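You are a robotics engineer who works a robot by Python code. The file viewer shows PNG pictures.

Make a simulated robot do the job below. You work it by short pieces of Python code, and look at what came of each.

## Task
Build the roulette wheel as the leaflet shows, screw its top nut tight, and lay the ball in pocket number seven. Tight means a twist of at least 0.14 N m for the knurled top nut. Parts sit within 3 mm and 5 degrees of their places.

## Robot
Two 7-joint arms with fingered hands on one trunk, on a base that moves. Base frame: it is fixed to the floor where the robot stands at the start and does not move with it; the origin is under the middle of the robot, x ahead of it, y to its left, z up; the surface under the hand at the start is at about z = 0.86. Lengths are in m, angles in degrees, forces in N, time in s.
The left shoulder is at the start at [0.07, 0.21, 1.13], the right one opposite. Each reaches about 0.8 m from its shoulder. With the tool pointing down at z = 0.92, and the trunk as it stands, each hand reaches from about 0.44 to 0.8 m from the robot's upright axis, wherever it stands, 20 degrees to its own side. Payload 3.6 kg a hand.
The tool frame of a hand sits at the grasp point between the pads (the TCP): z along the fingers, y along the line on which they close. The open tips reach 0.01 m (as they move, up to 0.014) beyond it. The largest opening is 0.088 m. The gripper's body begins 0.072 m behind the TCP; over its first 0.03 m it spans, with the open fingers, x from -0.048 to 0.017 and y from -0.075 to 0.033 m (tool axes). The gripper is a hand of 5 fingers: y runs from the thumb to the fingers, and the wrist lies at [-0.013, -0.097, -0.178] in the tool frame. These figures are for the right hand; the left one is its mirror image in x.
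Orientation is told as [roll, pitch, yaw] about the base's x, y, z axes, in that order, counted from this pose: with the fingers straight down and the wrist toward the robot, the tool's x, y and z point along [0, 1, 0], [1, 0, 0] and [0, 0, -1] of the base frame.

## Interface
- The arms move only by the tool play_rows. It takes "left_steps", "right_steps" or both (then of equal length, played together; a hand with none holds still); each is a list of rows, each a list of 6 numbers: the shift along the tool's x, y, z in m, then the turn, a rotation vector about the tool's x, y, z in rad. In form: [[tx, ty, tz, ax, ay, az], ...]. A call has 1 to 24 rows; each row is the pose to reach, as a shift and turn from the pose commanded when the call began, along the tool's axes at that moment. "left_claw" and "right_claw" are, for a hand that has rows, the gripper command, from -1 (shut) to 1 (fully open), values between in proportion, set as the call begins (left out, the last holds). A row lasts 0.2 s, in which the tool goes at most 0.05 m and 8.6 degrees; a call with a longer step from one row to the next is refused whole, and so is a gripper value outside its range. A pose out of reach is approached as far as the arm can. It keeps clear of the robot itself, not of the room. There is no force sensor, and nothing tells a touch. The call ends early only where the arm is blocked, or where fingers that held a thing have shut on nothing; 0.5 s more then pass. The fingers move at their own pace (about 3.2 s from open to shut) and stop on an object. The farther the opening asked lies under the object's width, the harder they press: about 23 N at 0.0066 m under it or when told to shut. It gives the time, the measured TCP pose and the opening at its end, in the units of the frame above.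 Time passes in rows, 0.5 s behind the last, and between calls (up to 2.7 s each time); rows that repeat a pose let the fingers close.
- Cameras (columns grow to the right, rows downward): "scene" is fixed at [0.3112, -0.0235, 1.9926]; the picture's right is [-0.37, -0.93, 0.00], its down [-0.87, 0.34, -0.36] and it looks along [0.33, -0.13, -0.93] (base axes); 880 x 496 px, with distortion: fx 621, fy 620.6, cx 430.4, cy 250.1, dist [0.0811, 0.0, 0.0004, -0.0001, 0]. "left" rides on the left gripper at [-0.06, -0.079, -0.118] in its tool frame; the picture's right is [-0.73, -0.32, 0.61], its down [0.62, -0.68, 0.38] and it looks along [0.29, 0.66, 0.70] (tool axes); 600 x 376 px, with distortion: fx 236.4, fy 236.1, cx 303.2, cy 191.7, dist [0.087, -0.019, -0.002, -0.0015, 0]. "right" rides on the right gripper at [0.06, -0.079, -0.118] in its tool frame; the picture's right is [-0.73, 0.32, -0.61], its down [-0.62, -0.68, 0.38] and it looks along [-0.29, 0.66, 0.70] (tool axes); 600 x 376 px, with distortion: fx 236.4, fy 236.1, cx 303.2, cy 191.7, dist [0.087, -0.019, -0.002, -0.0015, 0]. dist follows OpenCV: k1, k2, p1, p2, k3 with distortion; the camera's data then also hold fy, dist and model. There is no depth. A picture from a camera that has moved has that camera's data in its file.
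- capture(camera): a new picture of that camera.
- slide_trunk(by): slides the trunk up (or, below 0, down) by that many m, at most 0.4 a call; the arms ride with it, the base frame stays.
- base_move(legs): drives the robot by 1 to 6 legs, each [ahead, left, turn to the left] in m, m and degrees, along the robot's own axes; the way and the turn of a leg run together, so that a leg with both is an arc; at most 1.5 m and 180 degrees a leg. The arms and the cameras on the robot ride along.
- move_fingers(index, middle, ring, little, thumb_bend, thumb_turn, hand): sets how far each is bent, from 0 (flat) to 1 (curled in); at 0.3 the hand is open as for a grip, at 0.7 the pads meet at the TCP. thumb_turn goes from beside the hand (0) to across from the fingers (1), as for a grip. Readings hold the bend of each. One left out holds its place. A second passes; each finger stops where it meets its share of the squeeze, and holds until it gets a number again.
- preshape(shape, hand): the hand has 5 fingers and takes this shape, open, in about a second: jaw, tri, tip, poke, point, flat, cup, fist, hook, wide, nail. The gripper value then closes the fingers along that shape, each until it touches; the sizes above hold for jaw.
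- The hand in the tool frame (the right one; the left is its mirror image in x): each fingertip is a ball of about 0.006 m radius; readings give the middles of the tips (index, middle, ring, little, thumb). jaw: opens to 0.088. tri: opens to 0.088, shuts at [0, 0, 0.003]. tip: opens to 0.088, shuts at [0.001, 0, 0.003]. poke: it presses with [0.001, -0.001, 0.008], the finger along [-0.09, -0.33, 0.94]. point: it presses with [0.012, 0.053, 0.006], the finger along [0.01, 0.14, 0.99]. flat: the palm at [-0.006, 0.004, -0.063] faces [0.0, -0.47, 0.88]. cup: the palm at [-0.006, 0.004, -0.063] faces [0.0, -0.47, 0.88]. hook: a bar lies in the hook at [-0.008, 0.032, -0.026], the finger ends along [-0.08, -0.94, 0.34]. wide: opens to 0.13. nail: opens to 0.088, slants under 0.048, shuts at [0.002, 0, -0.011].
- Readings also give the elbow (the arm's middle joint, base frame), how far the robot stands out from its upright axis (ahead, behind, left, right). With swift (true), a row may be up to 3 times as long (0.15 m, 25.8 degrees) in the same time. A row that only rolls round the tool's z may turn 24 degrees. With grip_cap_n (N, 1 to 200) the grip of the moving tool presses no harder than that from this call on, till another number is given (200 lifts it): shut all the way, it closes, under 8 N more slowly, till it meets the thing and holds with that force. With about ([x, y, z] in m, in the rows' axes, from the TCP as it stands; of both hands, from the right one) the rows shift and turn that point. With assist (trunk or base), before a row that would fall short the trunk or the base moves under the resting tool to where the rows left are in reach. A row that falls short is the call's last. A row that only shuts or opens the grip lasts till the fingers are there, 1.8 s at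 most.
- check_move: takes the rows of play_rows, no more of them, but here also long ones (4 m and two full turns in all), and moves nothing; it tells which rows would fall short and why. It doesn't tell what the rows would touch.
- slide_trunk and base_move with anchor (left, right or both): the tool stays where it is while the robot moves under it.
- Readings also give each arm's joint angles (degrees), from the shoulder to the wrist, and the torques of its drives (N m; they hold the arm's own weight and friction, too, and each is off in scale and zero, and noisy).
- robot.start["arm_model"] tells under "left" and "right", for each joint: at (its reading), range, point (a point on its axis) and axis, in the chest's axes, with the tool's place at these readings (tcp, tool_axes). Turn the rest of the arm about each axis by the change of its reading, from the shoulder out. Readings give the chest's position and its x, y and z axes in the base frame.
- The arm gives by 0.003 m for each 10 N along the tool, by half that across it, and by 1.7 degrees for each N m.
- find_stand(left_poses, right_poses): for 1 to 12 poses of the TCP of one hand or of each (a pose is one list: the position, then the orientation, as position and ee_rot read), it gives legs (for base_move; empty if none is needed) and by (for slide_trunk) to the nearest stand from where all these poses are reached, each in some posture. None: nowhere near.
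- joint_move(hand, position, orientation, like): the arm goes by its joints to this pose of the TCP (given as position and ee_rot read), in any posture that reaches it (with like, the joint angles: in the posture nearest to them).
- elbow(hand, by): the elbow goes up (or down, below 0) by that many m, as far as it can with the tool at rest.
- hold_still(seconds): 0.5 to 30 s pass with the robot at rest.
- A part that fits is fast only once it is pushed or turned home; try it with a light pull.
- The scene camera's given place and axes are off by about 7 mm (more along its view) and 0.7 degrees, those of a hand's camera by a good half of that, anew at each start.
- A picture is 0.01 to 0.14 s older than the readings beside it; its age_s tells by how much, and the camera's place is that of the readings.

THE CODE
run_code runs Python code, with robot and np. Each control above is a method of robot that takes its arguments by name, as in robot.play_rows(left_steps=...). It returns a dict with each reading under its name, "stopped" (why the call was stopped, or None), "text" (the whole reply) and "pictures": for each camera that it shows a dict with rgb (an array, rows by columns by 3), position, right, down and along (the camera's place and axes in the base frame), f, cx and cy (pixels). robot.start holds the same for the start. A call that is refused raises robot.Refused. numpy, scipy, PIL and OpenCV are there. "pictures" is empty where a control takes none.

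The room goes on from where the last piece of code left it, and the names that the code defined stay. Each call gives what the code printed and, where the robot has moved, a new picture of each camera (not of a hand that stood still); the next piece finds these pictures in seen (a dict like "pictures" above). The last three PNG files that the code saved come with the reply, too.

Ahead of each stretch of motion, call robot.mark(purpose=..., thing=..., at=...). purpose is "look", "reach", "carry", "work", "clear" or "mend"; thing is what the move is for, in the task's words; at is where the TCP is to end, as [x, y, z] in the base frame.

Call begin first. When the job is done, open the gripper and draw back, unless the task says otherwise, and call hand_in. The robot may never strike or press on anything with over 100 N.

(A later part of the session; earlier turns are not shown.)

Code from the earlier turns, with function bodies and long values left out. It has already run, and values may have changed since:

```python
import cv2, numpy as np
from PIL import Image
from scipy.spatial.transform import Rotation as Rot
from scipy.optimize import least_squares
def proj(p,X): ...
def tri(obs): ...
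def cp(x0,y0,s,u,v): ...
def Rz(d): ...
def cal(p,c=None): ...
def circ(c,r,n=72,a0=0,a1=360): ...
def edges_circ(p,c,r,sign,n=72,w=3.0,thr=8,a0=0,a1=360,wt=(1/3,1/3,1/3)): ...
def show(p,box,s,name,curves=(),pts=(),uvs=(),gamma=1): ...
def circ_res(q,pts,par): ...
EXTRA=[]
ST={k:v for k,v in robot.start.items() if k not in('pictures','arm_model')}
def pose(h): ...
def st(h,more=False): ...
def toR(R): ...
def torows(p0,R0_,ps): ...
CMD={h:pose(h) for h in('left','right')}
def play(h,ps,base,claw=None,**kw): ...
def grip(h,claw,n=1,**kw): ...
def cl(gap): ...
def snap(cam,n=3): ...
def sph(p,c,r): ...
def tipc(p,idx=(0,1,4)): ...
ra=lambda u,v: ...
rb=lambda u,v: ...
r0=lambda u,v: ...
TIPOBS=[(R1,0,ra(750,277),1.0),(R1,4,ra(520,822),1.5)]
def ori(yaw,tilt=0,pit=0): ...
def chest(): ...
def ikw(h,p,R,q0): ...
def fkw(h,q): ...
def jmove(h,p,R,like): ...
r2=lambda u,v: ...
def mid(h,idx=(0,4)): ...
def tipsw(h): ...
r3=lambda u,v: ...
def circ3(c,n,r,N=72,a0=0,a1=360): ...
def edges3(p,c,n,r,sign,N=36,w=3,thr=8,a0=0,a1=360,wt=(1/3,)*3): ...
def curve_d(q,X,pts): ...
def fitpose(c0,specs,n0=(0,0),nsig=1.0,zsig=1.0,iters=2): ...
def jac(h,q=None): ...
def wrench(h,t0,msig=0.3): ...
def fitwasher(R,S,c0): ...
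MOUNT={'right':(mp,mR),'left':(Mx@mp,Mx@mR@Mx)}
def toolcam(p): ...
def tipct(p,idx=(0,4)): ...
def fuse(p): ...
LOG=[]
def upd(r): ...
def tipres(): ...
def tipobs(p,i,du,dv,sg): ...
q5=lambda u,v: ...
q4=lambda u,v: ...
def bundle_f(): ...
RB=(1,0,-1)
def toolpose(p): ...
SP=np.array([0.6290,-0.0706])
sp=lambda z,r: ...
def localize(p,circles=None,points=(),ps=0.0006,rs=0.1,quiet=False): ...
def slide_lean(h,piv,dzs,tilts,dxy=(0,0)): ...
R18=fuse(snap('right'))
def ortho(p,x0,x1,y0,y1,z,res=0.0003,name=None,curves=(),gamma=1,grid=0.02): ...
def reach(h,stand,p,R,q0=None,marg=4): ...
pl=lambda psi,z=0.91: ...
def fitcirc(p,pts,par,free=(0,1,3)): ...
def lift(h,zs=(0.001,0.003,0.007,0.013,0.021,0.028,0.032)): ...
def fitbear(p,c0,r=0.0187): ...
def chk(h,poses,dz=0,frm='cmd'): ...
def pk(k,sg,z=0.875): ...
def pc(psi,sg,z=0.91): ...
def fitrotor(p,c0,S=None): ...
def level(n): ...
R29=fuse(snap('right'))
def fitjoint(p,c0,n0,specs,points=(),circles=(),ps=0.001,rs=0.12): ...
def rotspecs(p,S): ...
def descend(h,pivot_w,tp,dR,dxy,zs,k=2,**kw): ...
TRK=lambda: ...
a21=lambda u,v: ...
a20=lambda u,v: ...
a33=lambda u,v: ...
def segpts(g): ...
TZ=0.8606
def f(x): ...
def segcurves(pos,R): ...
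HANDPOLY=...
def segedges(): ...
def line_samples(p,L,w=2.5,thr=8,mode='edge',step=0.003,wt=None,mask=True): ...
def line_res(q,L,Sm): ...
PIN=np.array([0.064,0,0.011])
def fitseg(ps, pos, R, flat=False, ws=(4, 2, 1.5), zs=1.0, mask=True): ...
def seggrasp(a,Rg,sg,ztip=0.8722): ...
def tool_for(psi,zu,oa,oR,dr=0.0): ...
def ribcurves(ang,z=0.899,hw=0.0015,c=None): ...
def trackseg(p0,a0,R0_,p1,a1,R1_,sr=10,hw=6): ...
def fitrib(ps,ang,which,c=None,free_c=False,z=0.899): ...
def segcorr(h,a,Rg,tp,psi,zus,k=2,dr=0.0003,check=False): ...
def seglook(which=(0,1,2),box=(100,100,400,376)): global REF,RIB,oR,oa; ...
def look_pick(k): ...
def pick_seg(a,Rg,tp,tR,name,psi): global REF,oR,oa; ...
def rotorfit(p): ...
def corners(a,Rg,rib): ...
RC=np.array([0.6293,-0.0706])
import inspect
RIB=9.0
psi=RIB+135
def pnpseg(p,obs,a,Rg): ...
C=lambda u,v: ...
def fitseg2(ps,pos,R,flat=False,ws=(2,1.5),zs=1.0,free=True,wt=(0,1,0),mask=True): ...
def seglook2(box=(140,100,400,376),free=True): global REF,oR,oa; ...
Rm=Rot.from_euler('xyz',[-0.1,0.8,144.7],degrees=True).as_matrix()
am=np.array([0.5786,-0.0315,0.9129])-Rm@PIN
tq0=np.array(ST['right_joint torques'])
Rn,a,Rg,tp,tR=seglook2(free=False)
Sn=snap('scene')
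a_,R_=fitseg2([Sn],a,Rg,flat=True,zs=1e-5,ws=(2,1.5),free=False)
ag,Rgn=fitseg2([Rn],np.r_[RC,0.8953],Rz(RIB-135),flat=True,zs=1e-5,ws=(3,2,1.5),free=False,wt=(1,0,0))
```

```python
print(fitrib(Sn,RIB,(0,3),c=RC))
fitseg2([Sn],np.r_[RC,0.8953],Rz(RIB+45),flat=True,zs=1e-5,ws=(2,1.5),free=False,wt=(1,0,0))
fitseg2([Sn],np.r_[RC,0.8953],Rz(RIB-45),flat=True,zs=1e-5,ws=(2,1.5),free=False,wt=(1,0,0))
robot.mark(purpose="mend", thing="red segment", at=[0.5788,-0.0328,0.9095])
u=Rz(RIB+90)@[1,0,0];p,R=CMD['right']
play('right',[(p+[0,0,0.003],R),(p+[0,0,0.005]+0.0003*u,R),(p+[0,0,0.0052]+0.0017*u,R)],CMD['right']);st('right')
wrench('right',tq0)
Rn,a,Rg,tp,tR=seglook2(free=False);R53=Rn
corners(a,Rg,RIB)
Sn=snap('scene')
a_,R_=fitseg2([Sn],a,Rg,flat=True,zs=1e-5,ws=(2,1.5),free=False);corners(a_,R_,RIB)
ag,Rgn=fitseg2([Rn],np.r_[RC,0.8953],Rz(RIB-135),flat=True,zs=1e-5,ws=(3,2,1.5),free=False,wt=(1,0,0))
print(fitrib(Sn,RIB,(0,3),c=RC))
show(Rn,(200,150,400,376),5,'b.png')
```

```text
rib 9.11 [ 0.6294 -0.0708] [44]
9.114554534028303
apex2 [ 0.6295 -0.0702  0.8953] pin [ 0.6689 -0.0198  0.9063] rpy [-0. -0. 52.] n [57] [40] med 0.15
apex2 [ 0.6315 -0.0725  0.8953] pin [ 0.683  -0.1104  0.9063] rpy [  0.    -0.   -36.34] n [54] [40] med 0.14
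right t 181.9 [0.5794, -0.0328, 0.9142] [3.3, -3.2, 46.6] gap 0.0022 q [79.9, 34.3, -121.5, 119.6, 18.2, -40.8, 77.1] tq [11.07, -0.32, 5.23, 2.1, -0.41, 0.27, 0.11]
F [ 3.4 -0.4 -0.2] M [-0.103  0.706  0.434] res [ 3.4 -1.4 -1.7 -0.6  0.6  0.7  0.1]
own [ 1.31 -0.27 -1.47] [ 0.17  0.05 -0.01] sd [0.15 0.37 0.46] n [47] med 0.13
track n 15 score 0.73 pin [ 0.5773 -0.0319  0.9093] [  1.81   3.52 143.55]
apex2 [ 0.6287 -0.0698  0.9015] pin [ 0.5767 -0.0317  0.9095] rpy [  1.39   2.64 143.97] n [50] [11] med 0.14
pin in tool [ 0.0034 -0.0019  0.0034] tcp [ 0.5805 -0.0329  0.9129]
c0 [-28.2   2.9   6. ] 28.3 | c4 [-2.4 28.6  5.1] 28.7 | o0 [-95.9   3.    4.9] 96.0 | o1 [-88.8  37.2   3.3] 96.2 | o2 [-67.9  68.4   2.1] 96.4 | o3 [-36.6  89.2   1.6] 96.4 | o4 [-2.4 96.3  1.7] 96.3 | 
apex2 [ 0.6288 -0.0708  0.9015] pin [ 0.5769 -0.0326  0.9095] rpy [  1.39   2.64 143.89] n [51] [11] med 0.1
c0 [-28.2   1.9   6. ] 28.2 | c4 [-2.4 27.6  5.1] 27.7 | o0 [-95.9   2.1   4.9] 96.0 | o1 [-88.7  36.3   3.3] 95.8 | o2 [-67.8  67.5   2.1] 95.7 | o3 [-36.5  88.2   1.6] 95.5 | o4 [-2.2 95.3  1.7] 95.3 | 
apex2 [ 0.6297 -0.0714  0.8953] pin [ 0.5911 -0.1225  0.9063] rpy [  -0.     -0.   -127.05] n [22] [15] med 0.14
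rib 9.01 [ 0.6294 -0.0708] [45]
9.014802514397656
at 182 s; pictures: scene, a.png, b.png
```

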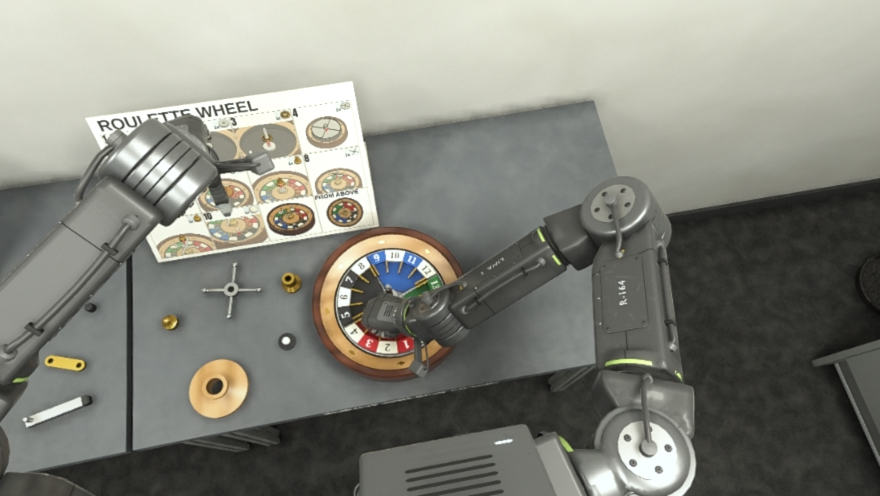

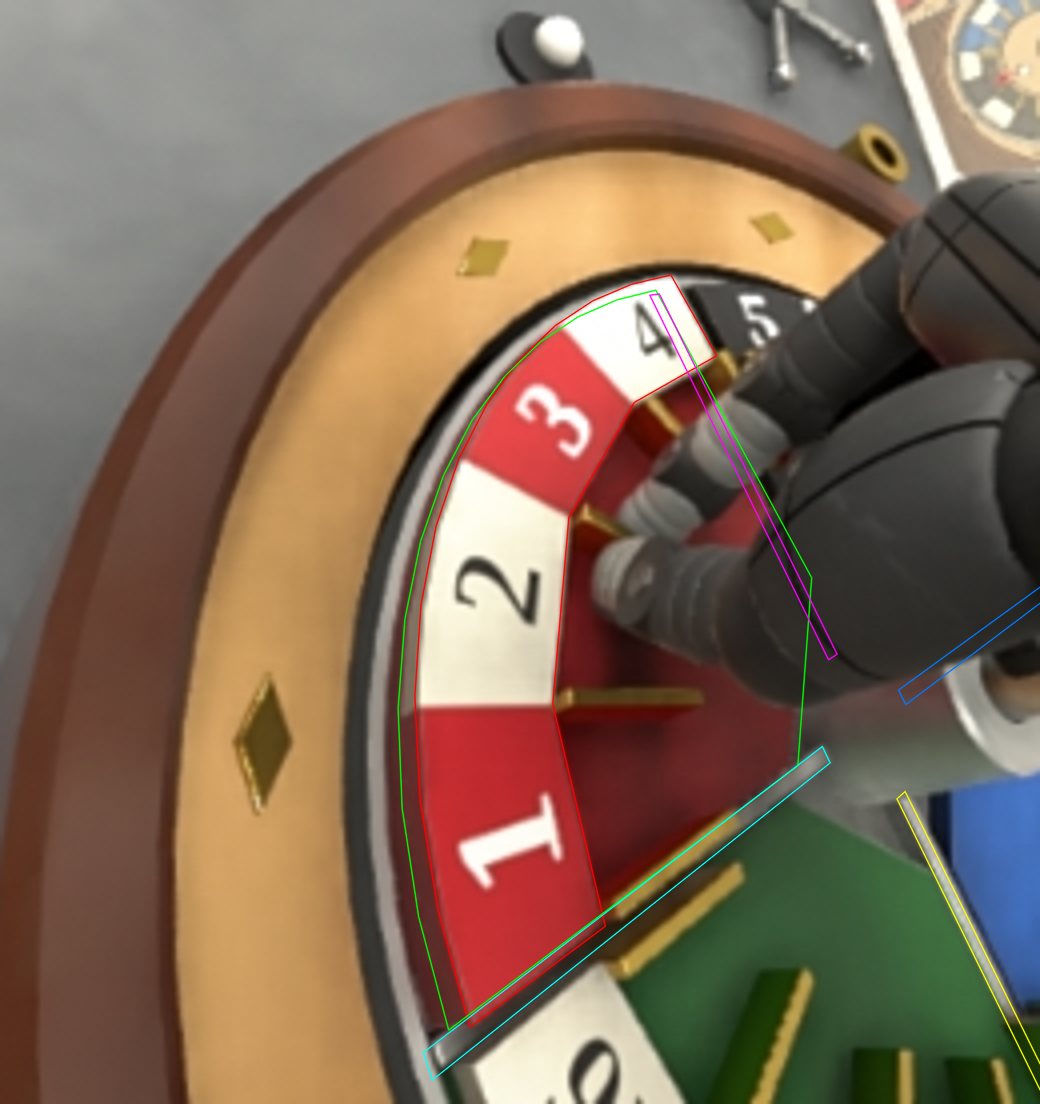

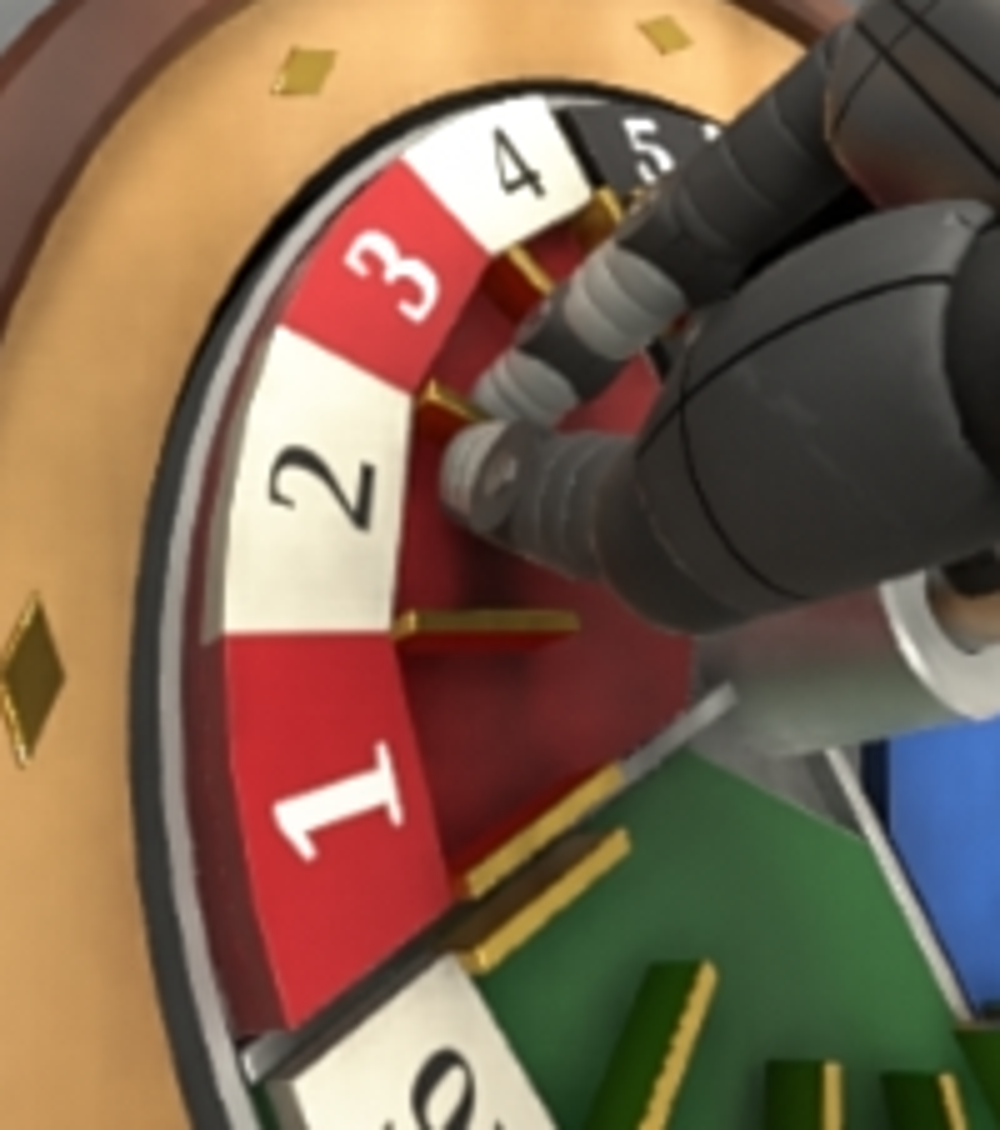

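```python
robot.mark(purpose="carry", thing="red segment", at=[0.5794,-0.0328,0.9095])
p,R=CMD['right']
play('right',[(p-[0,0,0.0015],R),(p-[0,0,0.0032],R),(p-[0,0,0.0048],R)],CMD['right']);st('right')
wrench('right',tq0)
Rn,a,Rg,tp,tR=seglook2(free=False);R54=Rn
corners(a,Rg,RIB)
show(Rn,(200,150,400,376),5,'b.png')
```

```text
right t 182.7 [0.5799, -0.0326, 0.9119] [3.3, -3.2, 46.6] gap 0.0022 q [79.3, 34.4, -121.5, 119.3, 17.7, -40.6, 77.1] tq [10.73, 0.34, 5.03, 1.38, -0.33, 0.33, 0.07]
F [1.5 0.4 1.4] M [-0.338  0.366  0.143] res [ 4.3 -2.4 -2.5 -0.3  0.2  0.3  0.5]
own [ 1.21 -0.78 -1.33] [ 0.17  0.07 -0.02] sd [0.15 0.38 0.52] n [47] med 0.1
track n 15 score 0.82 pin [ 0.5764 -0.0321  0.9072] [  0.45   2.45 144.35]
apex2 [ 0.6286 -0.0697  0.8988] pin [ 0.5763 -0.0321  0.9072] rpy [  0.31   2.29 144.36] n [49] [11] med 0.22
pin in tool [ 0.0036 -0.0019  0.003 ] tcp [ 0.5803 -0.0335  0.9101]
c0 [-28.2   2.8   3.1] 28.4 | c4 [-2.7 28.7  2.9] 28.8 | o0 [-96.    2.4   1.4] 96.0 | o1 [-89.   36.7   0.5] 96.3 | o2 [-68.4  68.1  -0. ] 96.5 | o3 [-37.3  89.1   0.1] 96.6 | o4 [-3.1 96.4  0.7] 96.5 |
at 183 s; pictures: scene, a.png, b.png
```

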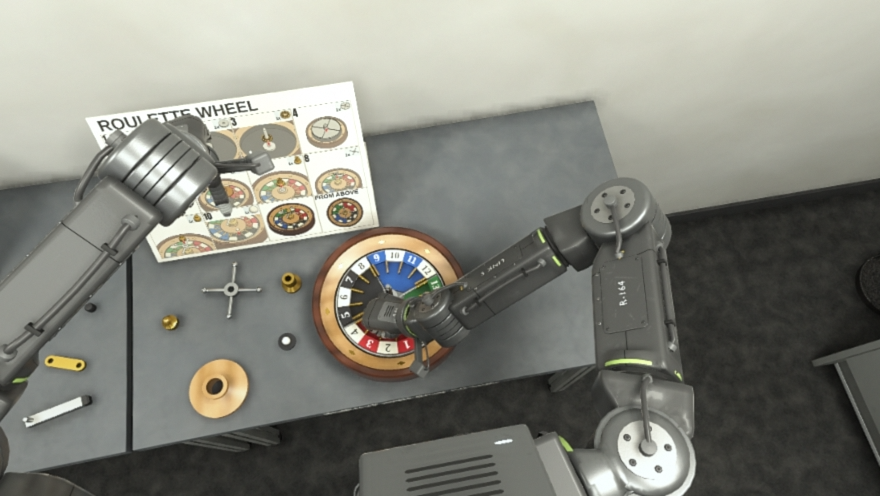

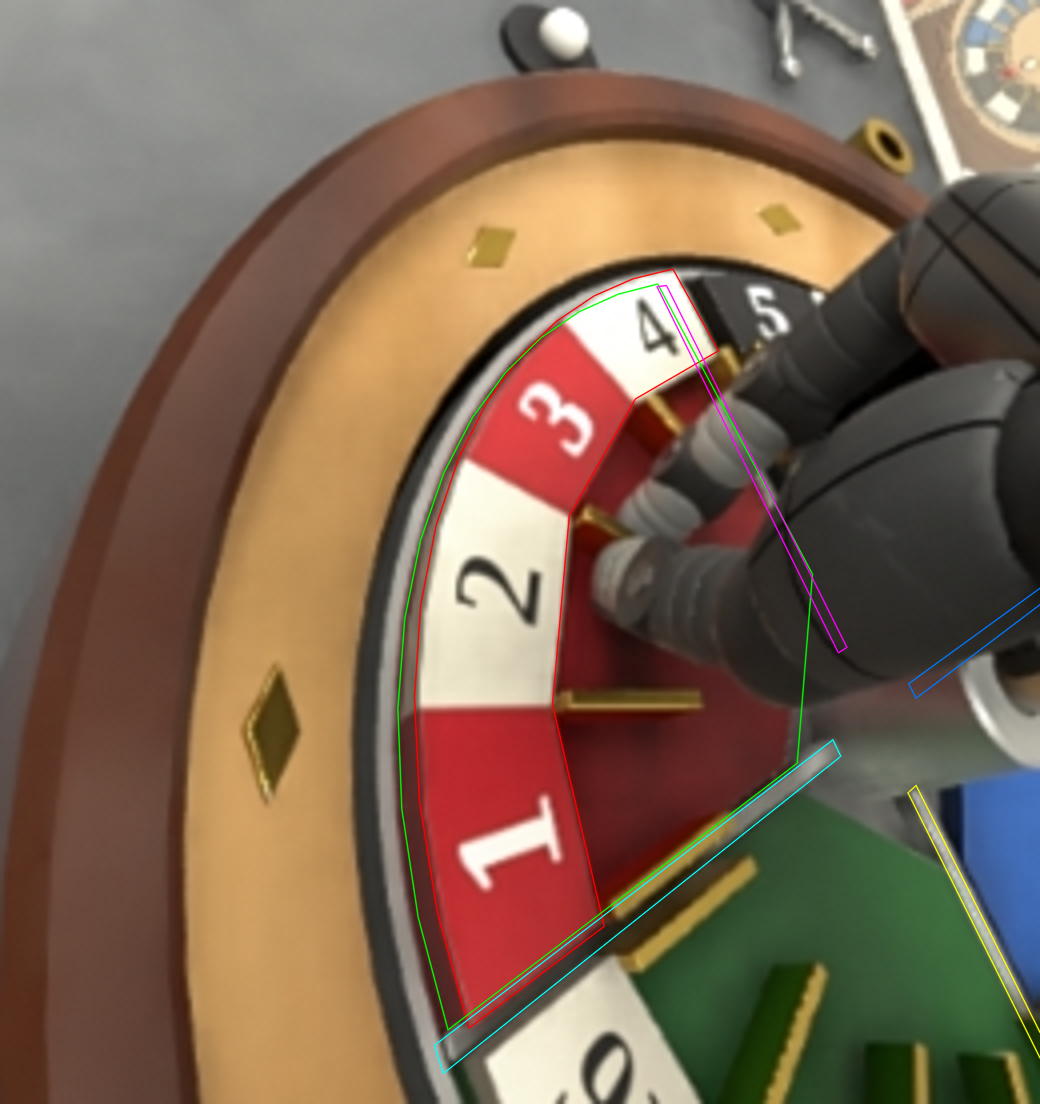

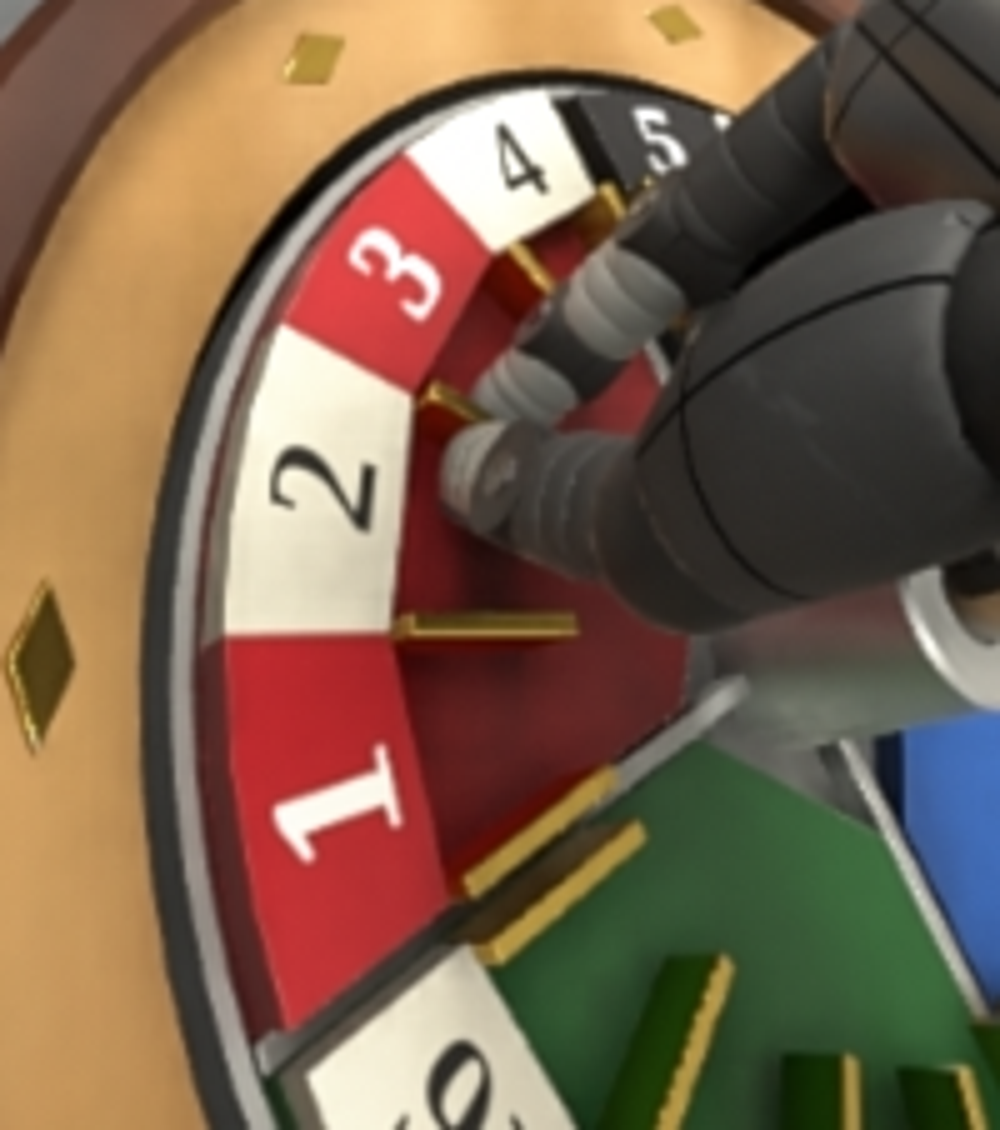

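```python
L54=fuse(snap('left'));S54=snap('scene')
def crops(X,half,pics,name,S=330,curves=(),gamma=1,pts=()):
    ims=[]
    for nm in pics:
        p=globals()[nm];q=cal(p);d=np.array(X)-q['position']
        if d@q['along']/np.linalg.norm(d)<0.5: continue
        u=proj(q,X);H,W=p['rgb'].shape[:2]
        if not(0<u[0]<W and 0<u[1]<H): continue
        h=int(np.ceil(max(np.abs(proj(q,np.array(X)+half*np.eye(3))-u).max(),5)))
        x0,y0=int(round(u[0]))-h,int(round(u[1]))-h;x0=min(max(x0,0),W-2*h);y0=min(max(y0,0),H-2*h);s=S/(2*h)
        im=show(p,(x0,y0,x0+2*h,y0+2*h),s+1e-6,None,curves,pts=pts,gamma=gamma);c=np.zeros((S,S,3),np.uint8);c[:im.shape[0],:im.shape[1]]=im[:S,:S]
        cv2.putText(c,nm,(3,14),0,0.5,(255,255,0),1);ims.append(c);print(nm,(x0,y0),round(s,3),end='; ')
    n=max(1,min(len(ims),1400//S))
    while len(ims)%n: ims.append(np.zeros((S,S,3),np.uint8))
    Image.fromarray(np.vstack([np.hstack(ims[i:i+n]) for i in range(0,len(ims),n)])).save(name);print()
P_=['R15','R18','R19','R29','R30','R50','R51','L0','L20','L54','S54','R37']
crops([0.60,0.26,0.87],0.065,P_,'a.png',S=440)
crops([0.75,0.31,0.872],0.028,P_,'b.png')
crops([0.7438,0.089,0.88],0.032,P_+['Rk','R43'],'c.png')
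```

```text
R18 (0, 0) 2.529; R29 (0, 74) 3.548; R30 (0, 27) 3.056; R50 (128, 0) 3.333; R51 (158, 0) 3.548; L0 (299, 269) 6.875; S54 (183, 352) 5.789; 
R18 (125, 0) 6.6; R29 (120, 70) 9.706; R30 (111, 35) 8.25; R50 (266, 12) 9.706; R51 (286, 27) 10.312; L0 (279, 238) 16.5; L20 (293, 319) 9.706; L54 (338, 321) 11.786; S54 (155, 307) 10.312; 
R15 (200, 101) 7.857; R18 (234, 84) 6.6; R19 (231, 38) 5.0; R29 (215, 153) 11.0; R30 (217, 129) 9.706; R50 (316, 122) 8.684; R51 (330, 129) 8.684; L0 (351, 177) 12.692; L20 (395, 257) 8.684; L54 (423, 272) 10.312; S54 (272, 264) 9.706; Rk (350, 275) 3.837; R43 (248, 55) 7.174;
at 183 s; pictures: a.png, b.png, c.png
```

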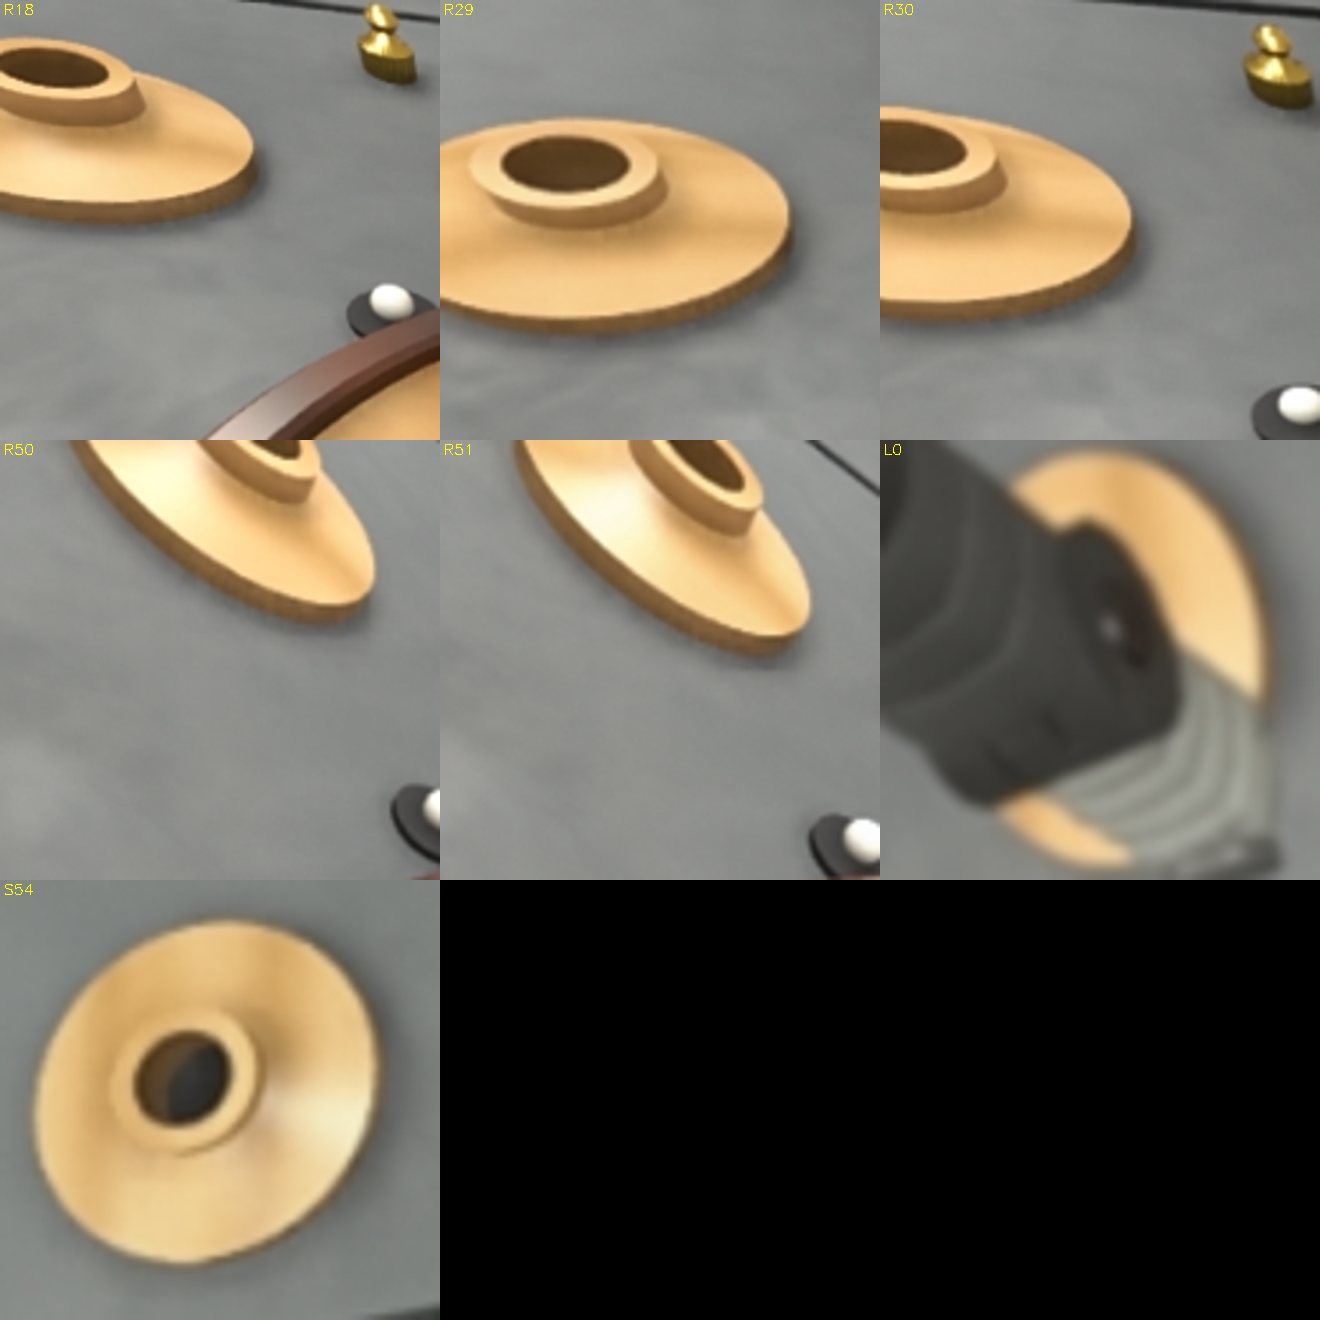

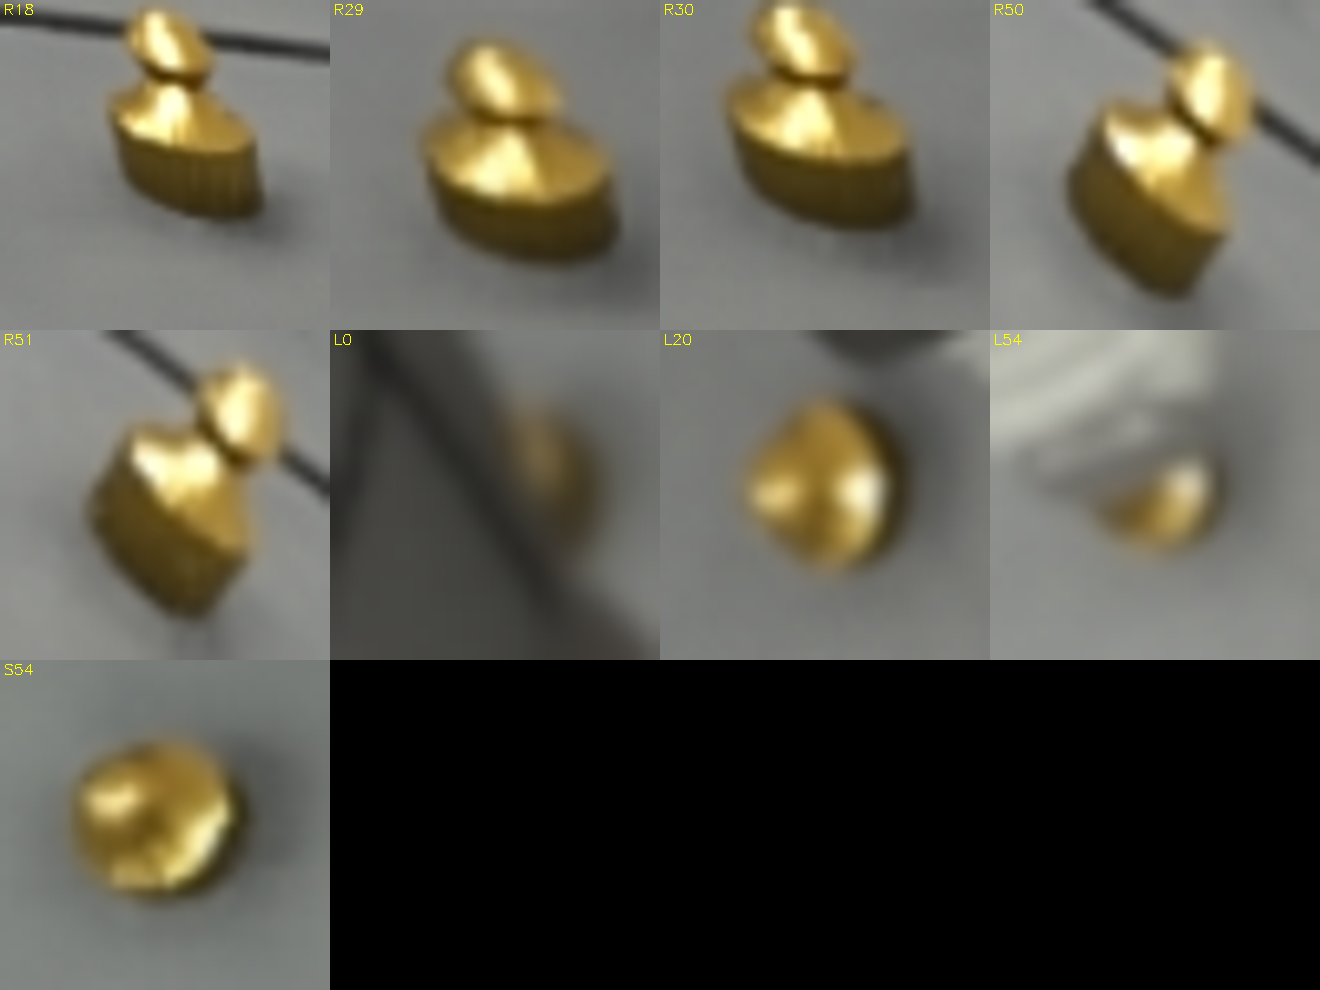

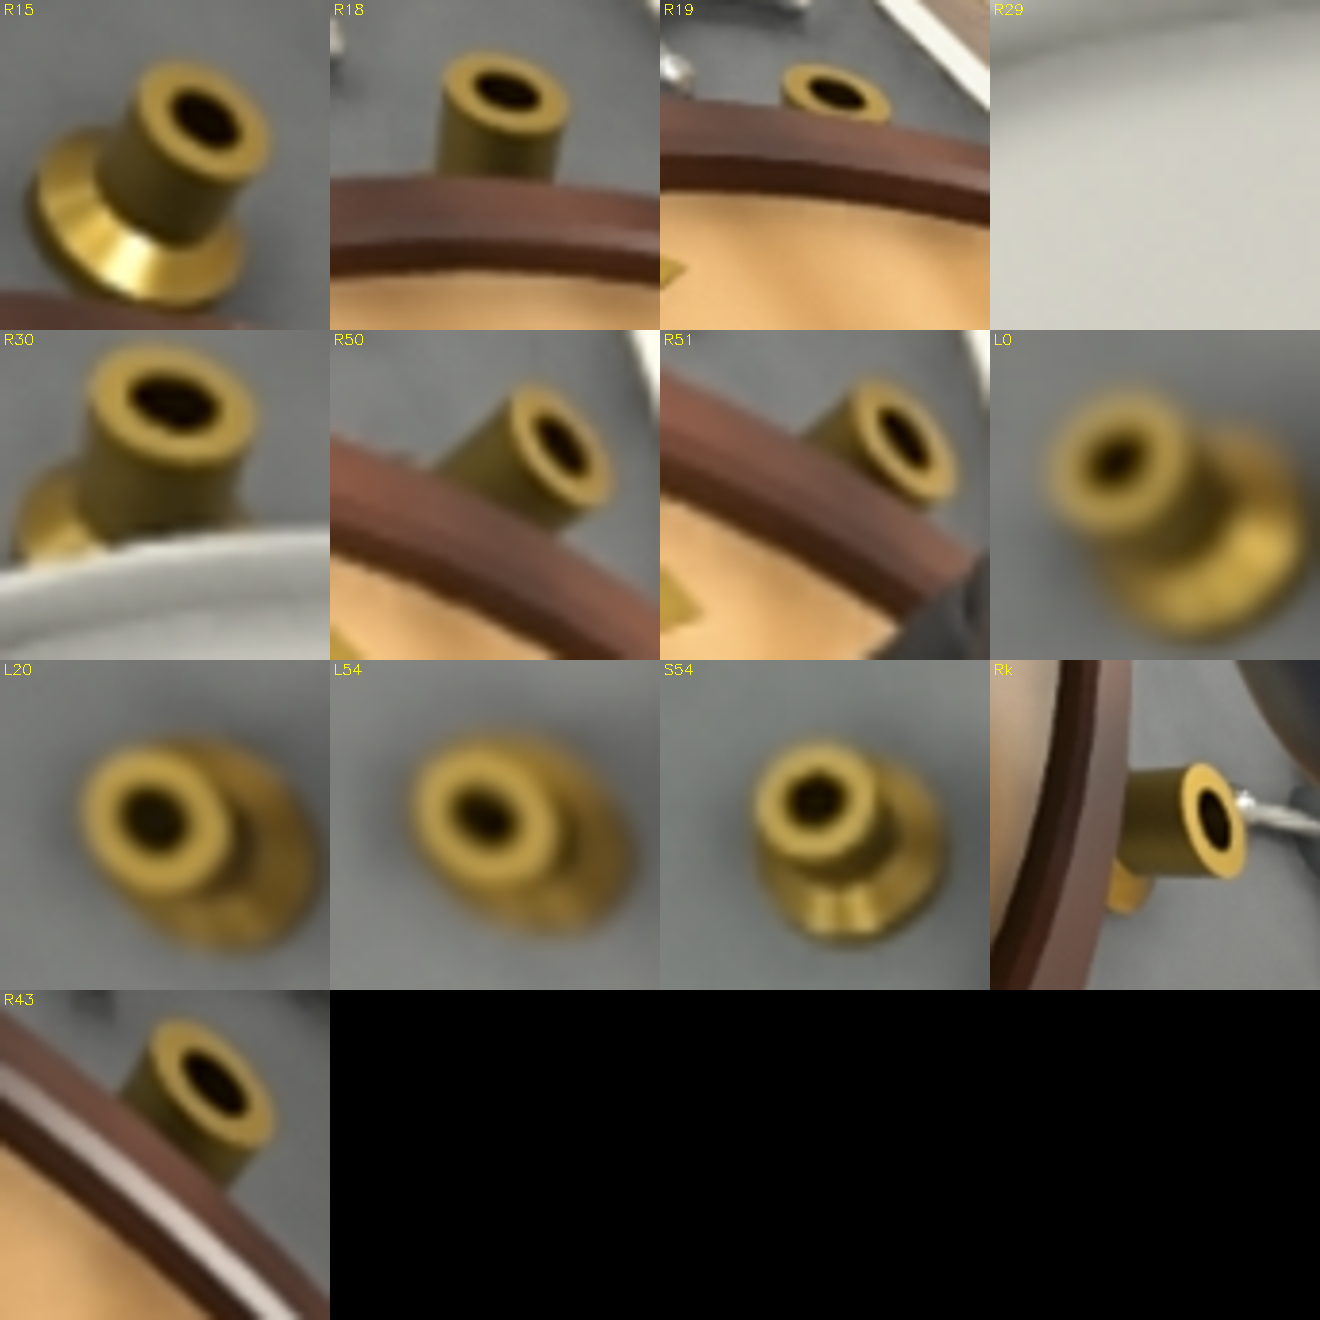

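```python
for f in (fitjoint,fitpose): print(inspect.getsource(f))
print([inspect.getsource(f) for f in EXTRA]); print([(o[0]['cam'],)+tuple(o[1:]) for o in TIPOBS][:3] if isinstance(TIPOBS,list) else TIPOBS.keys())
def mcirc(par,obs,free=(0,1,2,3),ws=(4,2.5,1.5),quiet=False):
    # obs: (pic,sign,kw)
    par=np.array(par,float)
    for w in ws:
        E=[edges_circ(p,par[:3],par[3],sg,w=(w if p['cam']!='scene' else min(w,2.5)),**kw) for p,sg,kw in obs];Q=[cal(o[0]) for o in obs]
        def f(x):
            a=par.copy();a[list(free)]=x;return np.concatenate([circ_res(q,e,a)/0.3 for q,e in zip(Q,E) if len(e)])
        s=least_squares(f,par[list(free)],loss='soft_l1',x_scale=0.001);par[list(free)]=s.x
    if not quiet: print(par,[(len(e),round(float(np.median(np.abs(circ_res(q,e,par)))),2)) for q,e in zip(Q,E) if len(e)])
    return par
X,e=tri([(cal(R29),cp(0,74,3.548,565-440,163)),(cal(S54),cp(183,352,5.789,182,1078-880)),(cal(R18),cp(0,0,2.529,52,67))]);print(X,e)
hole=mcirc(np.r_[X,0.014],[(R29,1,{}),(S54,1,{}),(R18,1,{}),(R54,1,{})])
outer=mcirc(np.r_[hole[:2],TZ+0.006,0.05],[(S54,-1,dict(wt=RB)),(R29,-1,dict()),(R18,-1,dict(a0=200,a1=400)),(R54,-1,dict(a0=200,a1=400))])
col=mcirc(np.r_[hole[:3],0.02],[(R29,-1,dict(a0=190,a1=350)),(R18,-1,dict(a0=200,a1=350)),(R54,-1,dict(a0=180,a1=330))],free=(3,),ws=(2,1.5))
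c=hole[:2]
crops(np.r_[c,0.872],0.06,['R18','R29','R54','S54'],'a.png',S=600,curves=[circ(hole[:3],hole[3]),circ(col[:3],col[3]),circ(outer[:3],outer[3]),circ(col[:3]-[0,0,0.008],col[3],a0=170,a1=350),circ(np.r_[outer[:2],TZ],outer[3],a0=170,a1=350)])
```

```text
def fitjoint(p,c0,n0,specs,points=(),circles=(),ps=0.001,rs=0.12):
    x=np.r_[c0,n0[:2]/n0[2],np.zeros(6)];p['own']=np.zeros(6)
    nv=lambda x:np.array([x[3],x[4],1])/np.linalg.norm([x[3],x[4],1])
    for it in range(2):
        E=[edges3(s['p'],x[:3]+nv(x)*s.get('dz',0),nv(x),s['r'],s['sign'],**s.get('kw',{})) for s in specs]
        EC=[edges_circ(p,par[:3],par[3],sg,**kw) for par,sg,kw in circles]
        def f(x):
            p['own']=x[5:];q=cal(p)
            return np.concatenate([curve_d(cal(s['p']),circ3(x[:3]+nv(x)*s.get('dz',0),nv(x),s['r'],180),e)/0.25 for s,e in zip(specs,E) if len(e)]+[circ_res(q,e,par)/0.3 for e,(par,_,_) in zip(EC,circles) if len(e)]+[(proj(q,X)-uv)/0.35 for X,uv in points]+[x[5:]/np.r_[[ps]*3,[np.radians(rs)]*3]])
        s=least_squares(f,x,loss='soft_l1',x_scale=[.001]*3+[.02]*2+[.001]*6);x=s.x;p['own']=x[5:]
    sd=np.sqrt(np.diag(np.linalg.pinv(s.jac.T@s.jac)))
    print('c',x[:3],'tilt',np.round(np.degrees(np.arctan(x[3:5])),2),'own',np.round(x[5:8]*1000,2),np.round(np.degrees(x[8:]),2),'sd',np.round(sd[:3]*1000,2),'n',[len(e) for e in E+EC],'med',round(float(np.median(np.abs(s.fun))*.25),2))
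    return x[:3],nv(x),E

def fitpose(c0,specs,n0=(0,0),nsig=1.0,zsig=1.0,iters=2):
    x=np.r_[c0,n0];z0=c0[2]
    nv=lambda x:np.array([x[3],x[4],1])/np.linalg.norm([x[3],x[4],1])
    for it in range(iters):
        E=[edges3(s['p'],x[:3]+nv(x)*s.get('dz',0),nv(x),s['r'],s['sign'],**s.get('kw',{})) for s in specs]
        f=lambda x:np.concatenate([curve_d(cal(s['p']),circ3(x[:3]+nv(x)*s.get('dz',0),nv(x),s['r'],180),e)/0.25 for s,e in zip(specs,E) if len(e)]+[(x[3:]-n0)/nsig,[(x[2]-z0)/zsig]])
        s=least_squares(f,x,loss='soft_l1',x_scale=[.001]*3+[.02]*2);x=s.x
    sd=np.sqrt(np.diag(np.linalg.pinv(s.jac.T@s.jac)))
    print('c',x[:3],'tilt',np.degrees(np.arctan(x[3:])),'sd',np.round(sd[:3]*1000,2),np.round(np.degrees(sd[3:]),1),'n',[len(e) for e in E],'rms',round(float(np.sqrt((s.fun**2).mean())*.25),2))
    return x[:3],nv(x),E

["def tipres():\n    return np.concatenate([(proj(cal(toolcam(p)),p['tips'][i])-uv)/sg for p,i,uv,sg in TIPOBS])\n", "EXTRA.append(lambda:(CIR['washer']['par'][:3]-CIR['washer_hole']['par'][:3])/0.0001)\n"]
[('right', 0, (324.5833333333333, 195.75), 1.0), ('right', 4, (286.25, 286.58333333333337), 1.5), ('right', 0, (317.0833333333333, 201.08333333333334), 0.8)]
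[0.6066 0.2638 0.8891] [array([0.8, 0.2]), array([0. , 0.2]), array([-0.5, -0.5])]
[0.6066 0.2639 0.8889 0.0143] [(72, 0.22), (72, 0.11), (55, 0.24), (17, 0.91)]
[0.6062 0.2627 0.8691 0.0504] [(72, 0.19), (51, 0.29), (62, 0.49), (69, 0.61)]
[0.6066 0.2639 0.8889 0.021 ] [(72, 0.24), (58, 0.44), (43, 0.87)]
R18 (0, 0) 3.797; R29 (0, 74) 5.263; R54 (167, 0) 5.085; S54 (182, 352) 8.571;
at 183 s; pictures: a.png
```

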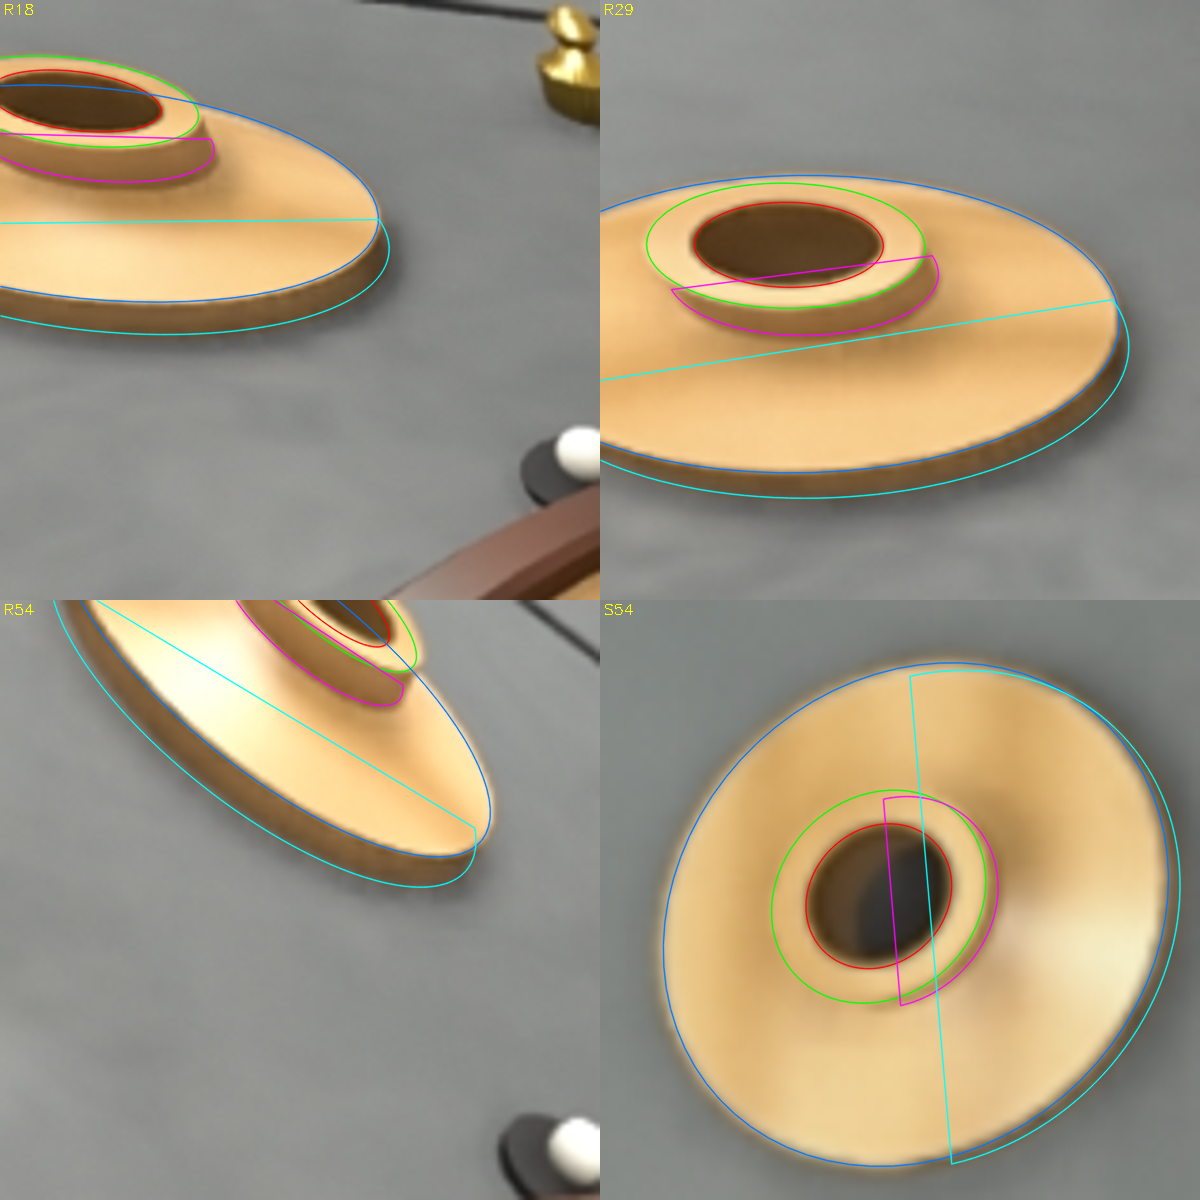

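```python
for l in LOG:
    if 0.02<l['right_finger_gap']<0.07 and l['right_bend'][1]<0.7: print(l['clock'],l['right_finger_gap'],l['right_fingertips'],l['right_bend'])
def fakecam(h,p,R,ref):
    q={k:v for k,v in ref.items() if k!='own'};m,Rm=MOUNT[h];R=toR(R);q['position']=np.array(p)+R@m;q['right'],q['down'],q['along']=(R@Rm).T;return cal(q)
for yaw in (90,95,100):
    q=fakecam('right',[0.64,-0.275,0.935],ori(yaw),R54);print(yaw,q['position'],np.round(proj(q,np.array([np.r_[SP,z] for z in (0.93,0.97,0.9922,1.03)]))).tolist())
print(HANDPOLY.reshape(-1,2).tolist())
CONE=np.array([0.6065,0.2635,0.8886])
CMD['left']=pose('left');st('left',True)
for yaw in (0,-20,-35,-50):
    print(yaw);chk('left',[(np.array([0.64,0.23,1.08]),ori(yaw)),(CONE+[0,0,0.03],ori(yaw)),(CONE,ori(yaw)),(np.r_[0.61,0.15,1.04],ori(yaw)),(np.r_[SP,1.04],ori(yaw)),(np.r_[SP,0.93],ori(yaw))])
```

```text
76.1 0.0424 [[0.0065, 0.027, 0.0048], [-0.0068, 0.0273, 0.002], [-0.0213, -0.0061, -0.0462], [-0.03, -0.0072, -0.0522], [-0.0004, -0.0278, 0.0027]] [0.5, 0.51, 0.95, 0.96, 0.52, 1.0]
93.8 0.0451 [[0.0092, 0.0279, 0.0027], [-0.0071, 0.0286, 0.0029], [-0.0209, -0.0057, -0.0474], [-0.031, -0.0067, -0.0523], [0.0005, -0.0296, 0.0028]] [0.5, 0.5, 0.95, 0.97, 0.49, 1.0]
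96.3 0.0451 [[0.0092, 0.0279, 0.0027], [-0.0071, 0.0286, 0.0029], [-0.0209, -0.0057, -0.0474], [-0.031, -0.0067, -0.0523], [0.0005, -0.0296, 0.0028]] [0.5, 0.5, 0.95, 0.96, 0.49, 1.0]
98.8 0.0451 [[0.0092, 0.0279, 0.0027], [-0.0071, 0.0286, 0.0029], [-0.0209, -0.0057, -0.0474], [-0.031, -0.0067, -0.0523], [0.0005, -0.0296, 0.0028]] [0.5, 0.5, 0.95, 0.96, 0.49, 1.0]
90 [ 0.5769 -0.3588  1.0544] [[350.0, 98.0], [377.0, 73.0], [396.0, 56.0], [434.0, 21.0]]
95 [ 0.5844 -0.364   1.0544] [[359.0, 109.0], [387.0, 85.0], [406.0, 70.0], [445.0, 37.0]]
100 [ 0.5924 -0.3685  1.0544] [[368.0, 120.0], [397.0, 98.0], [416.0, 83.0], [456.0, 53.0]]
[[283.0, 250.0], [300.0, 243.0], [303.0, 212.0], [312.0, 192.0], [335.0, 170.0], [365.0, 145.0], [400.0, 138.0], [600.0, 170.0], [600.0, 376.0], [470.0, 376.0], [440.0, 325.0], [410.0, 270.0], [380.0, 290.0], [335.0, 295.0], [283.0, 275.0]]
left t 182.7 [0.7247, 0.0847, 1.3373] [-0.1, 0.1, 0.3] gap 0.0877 q [128.7, 33.3, -100.2, 95.7, 90.4, -80.6, 62.2] tq [11.93, -2.26, 4.33, -3.0, -0.54, 0.27, -0.1]
  tips [[-0.0053, 0.0499, 0.0018], [0.0088, 0.0497, 0.0038], [0.0228, 0.0502, 0.0], [0.0356, 0.0479, -0.0156], [0.0004, -0.0498, 0.0009]] bend [0.3, 0.3, 0.3, 0.3, 0.3, 0.97] elbow [0.4674, 0.3369, 1.4561] chest [0.1876, -0.0199, 1.2912]
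0
   left hand would fall short: row 6 (row 6: the arm would meet the other arm; short by 0.078 m and 0.0 degrees; the last pose is in reach with the trunk moved by -0.1 m; with assist the robot looks for a place from which the rows are in reach)
-20
   left hand would fall short: row 6 (row 6: the arm would meet the other arm; short by 0.064 m and 0.0 degrees; the last pose is in reach with the trunk moved by -0.1 m; with assist the robot looks for a place from which the rows are in reach)
-35
   left hand would fall short: row 6 (row 6: the arm would meet the other arm; short by 0.027 m and 0.0 degrees; the last pose is in reach with the trunk moved by -0.05 m; with assist the robot looks for a place from which the rows are in reach)
-50
   every row is in reach
at 183 s; pictures: scene
```

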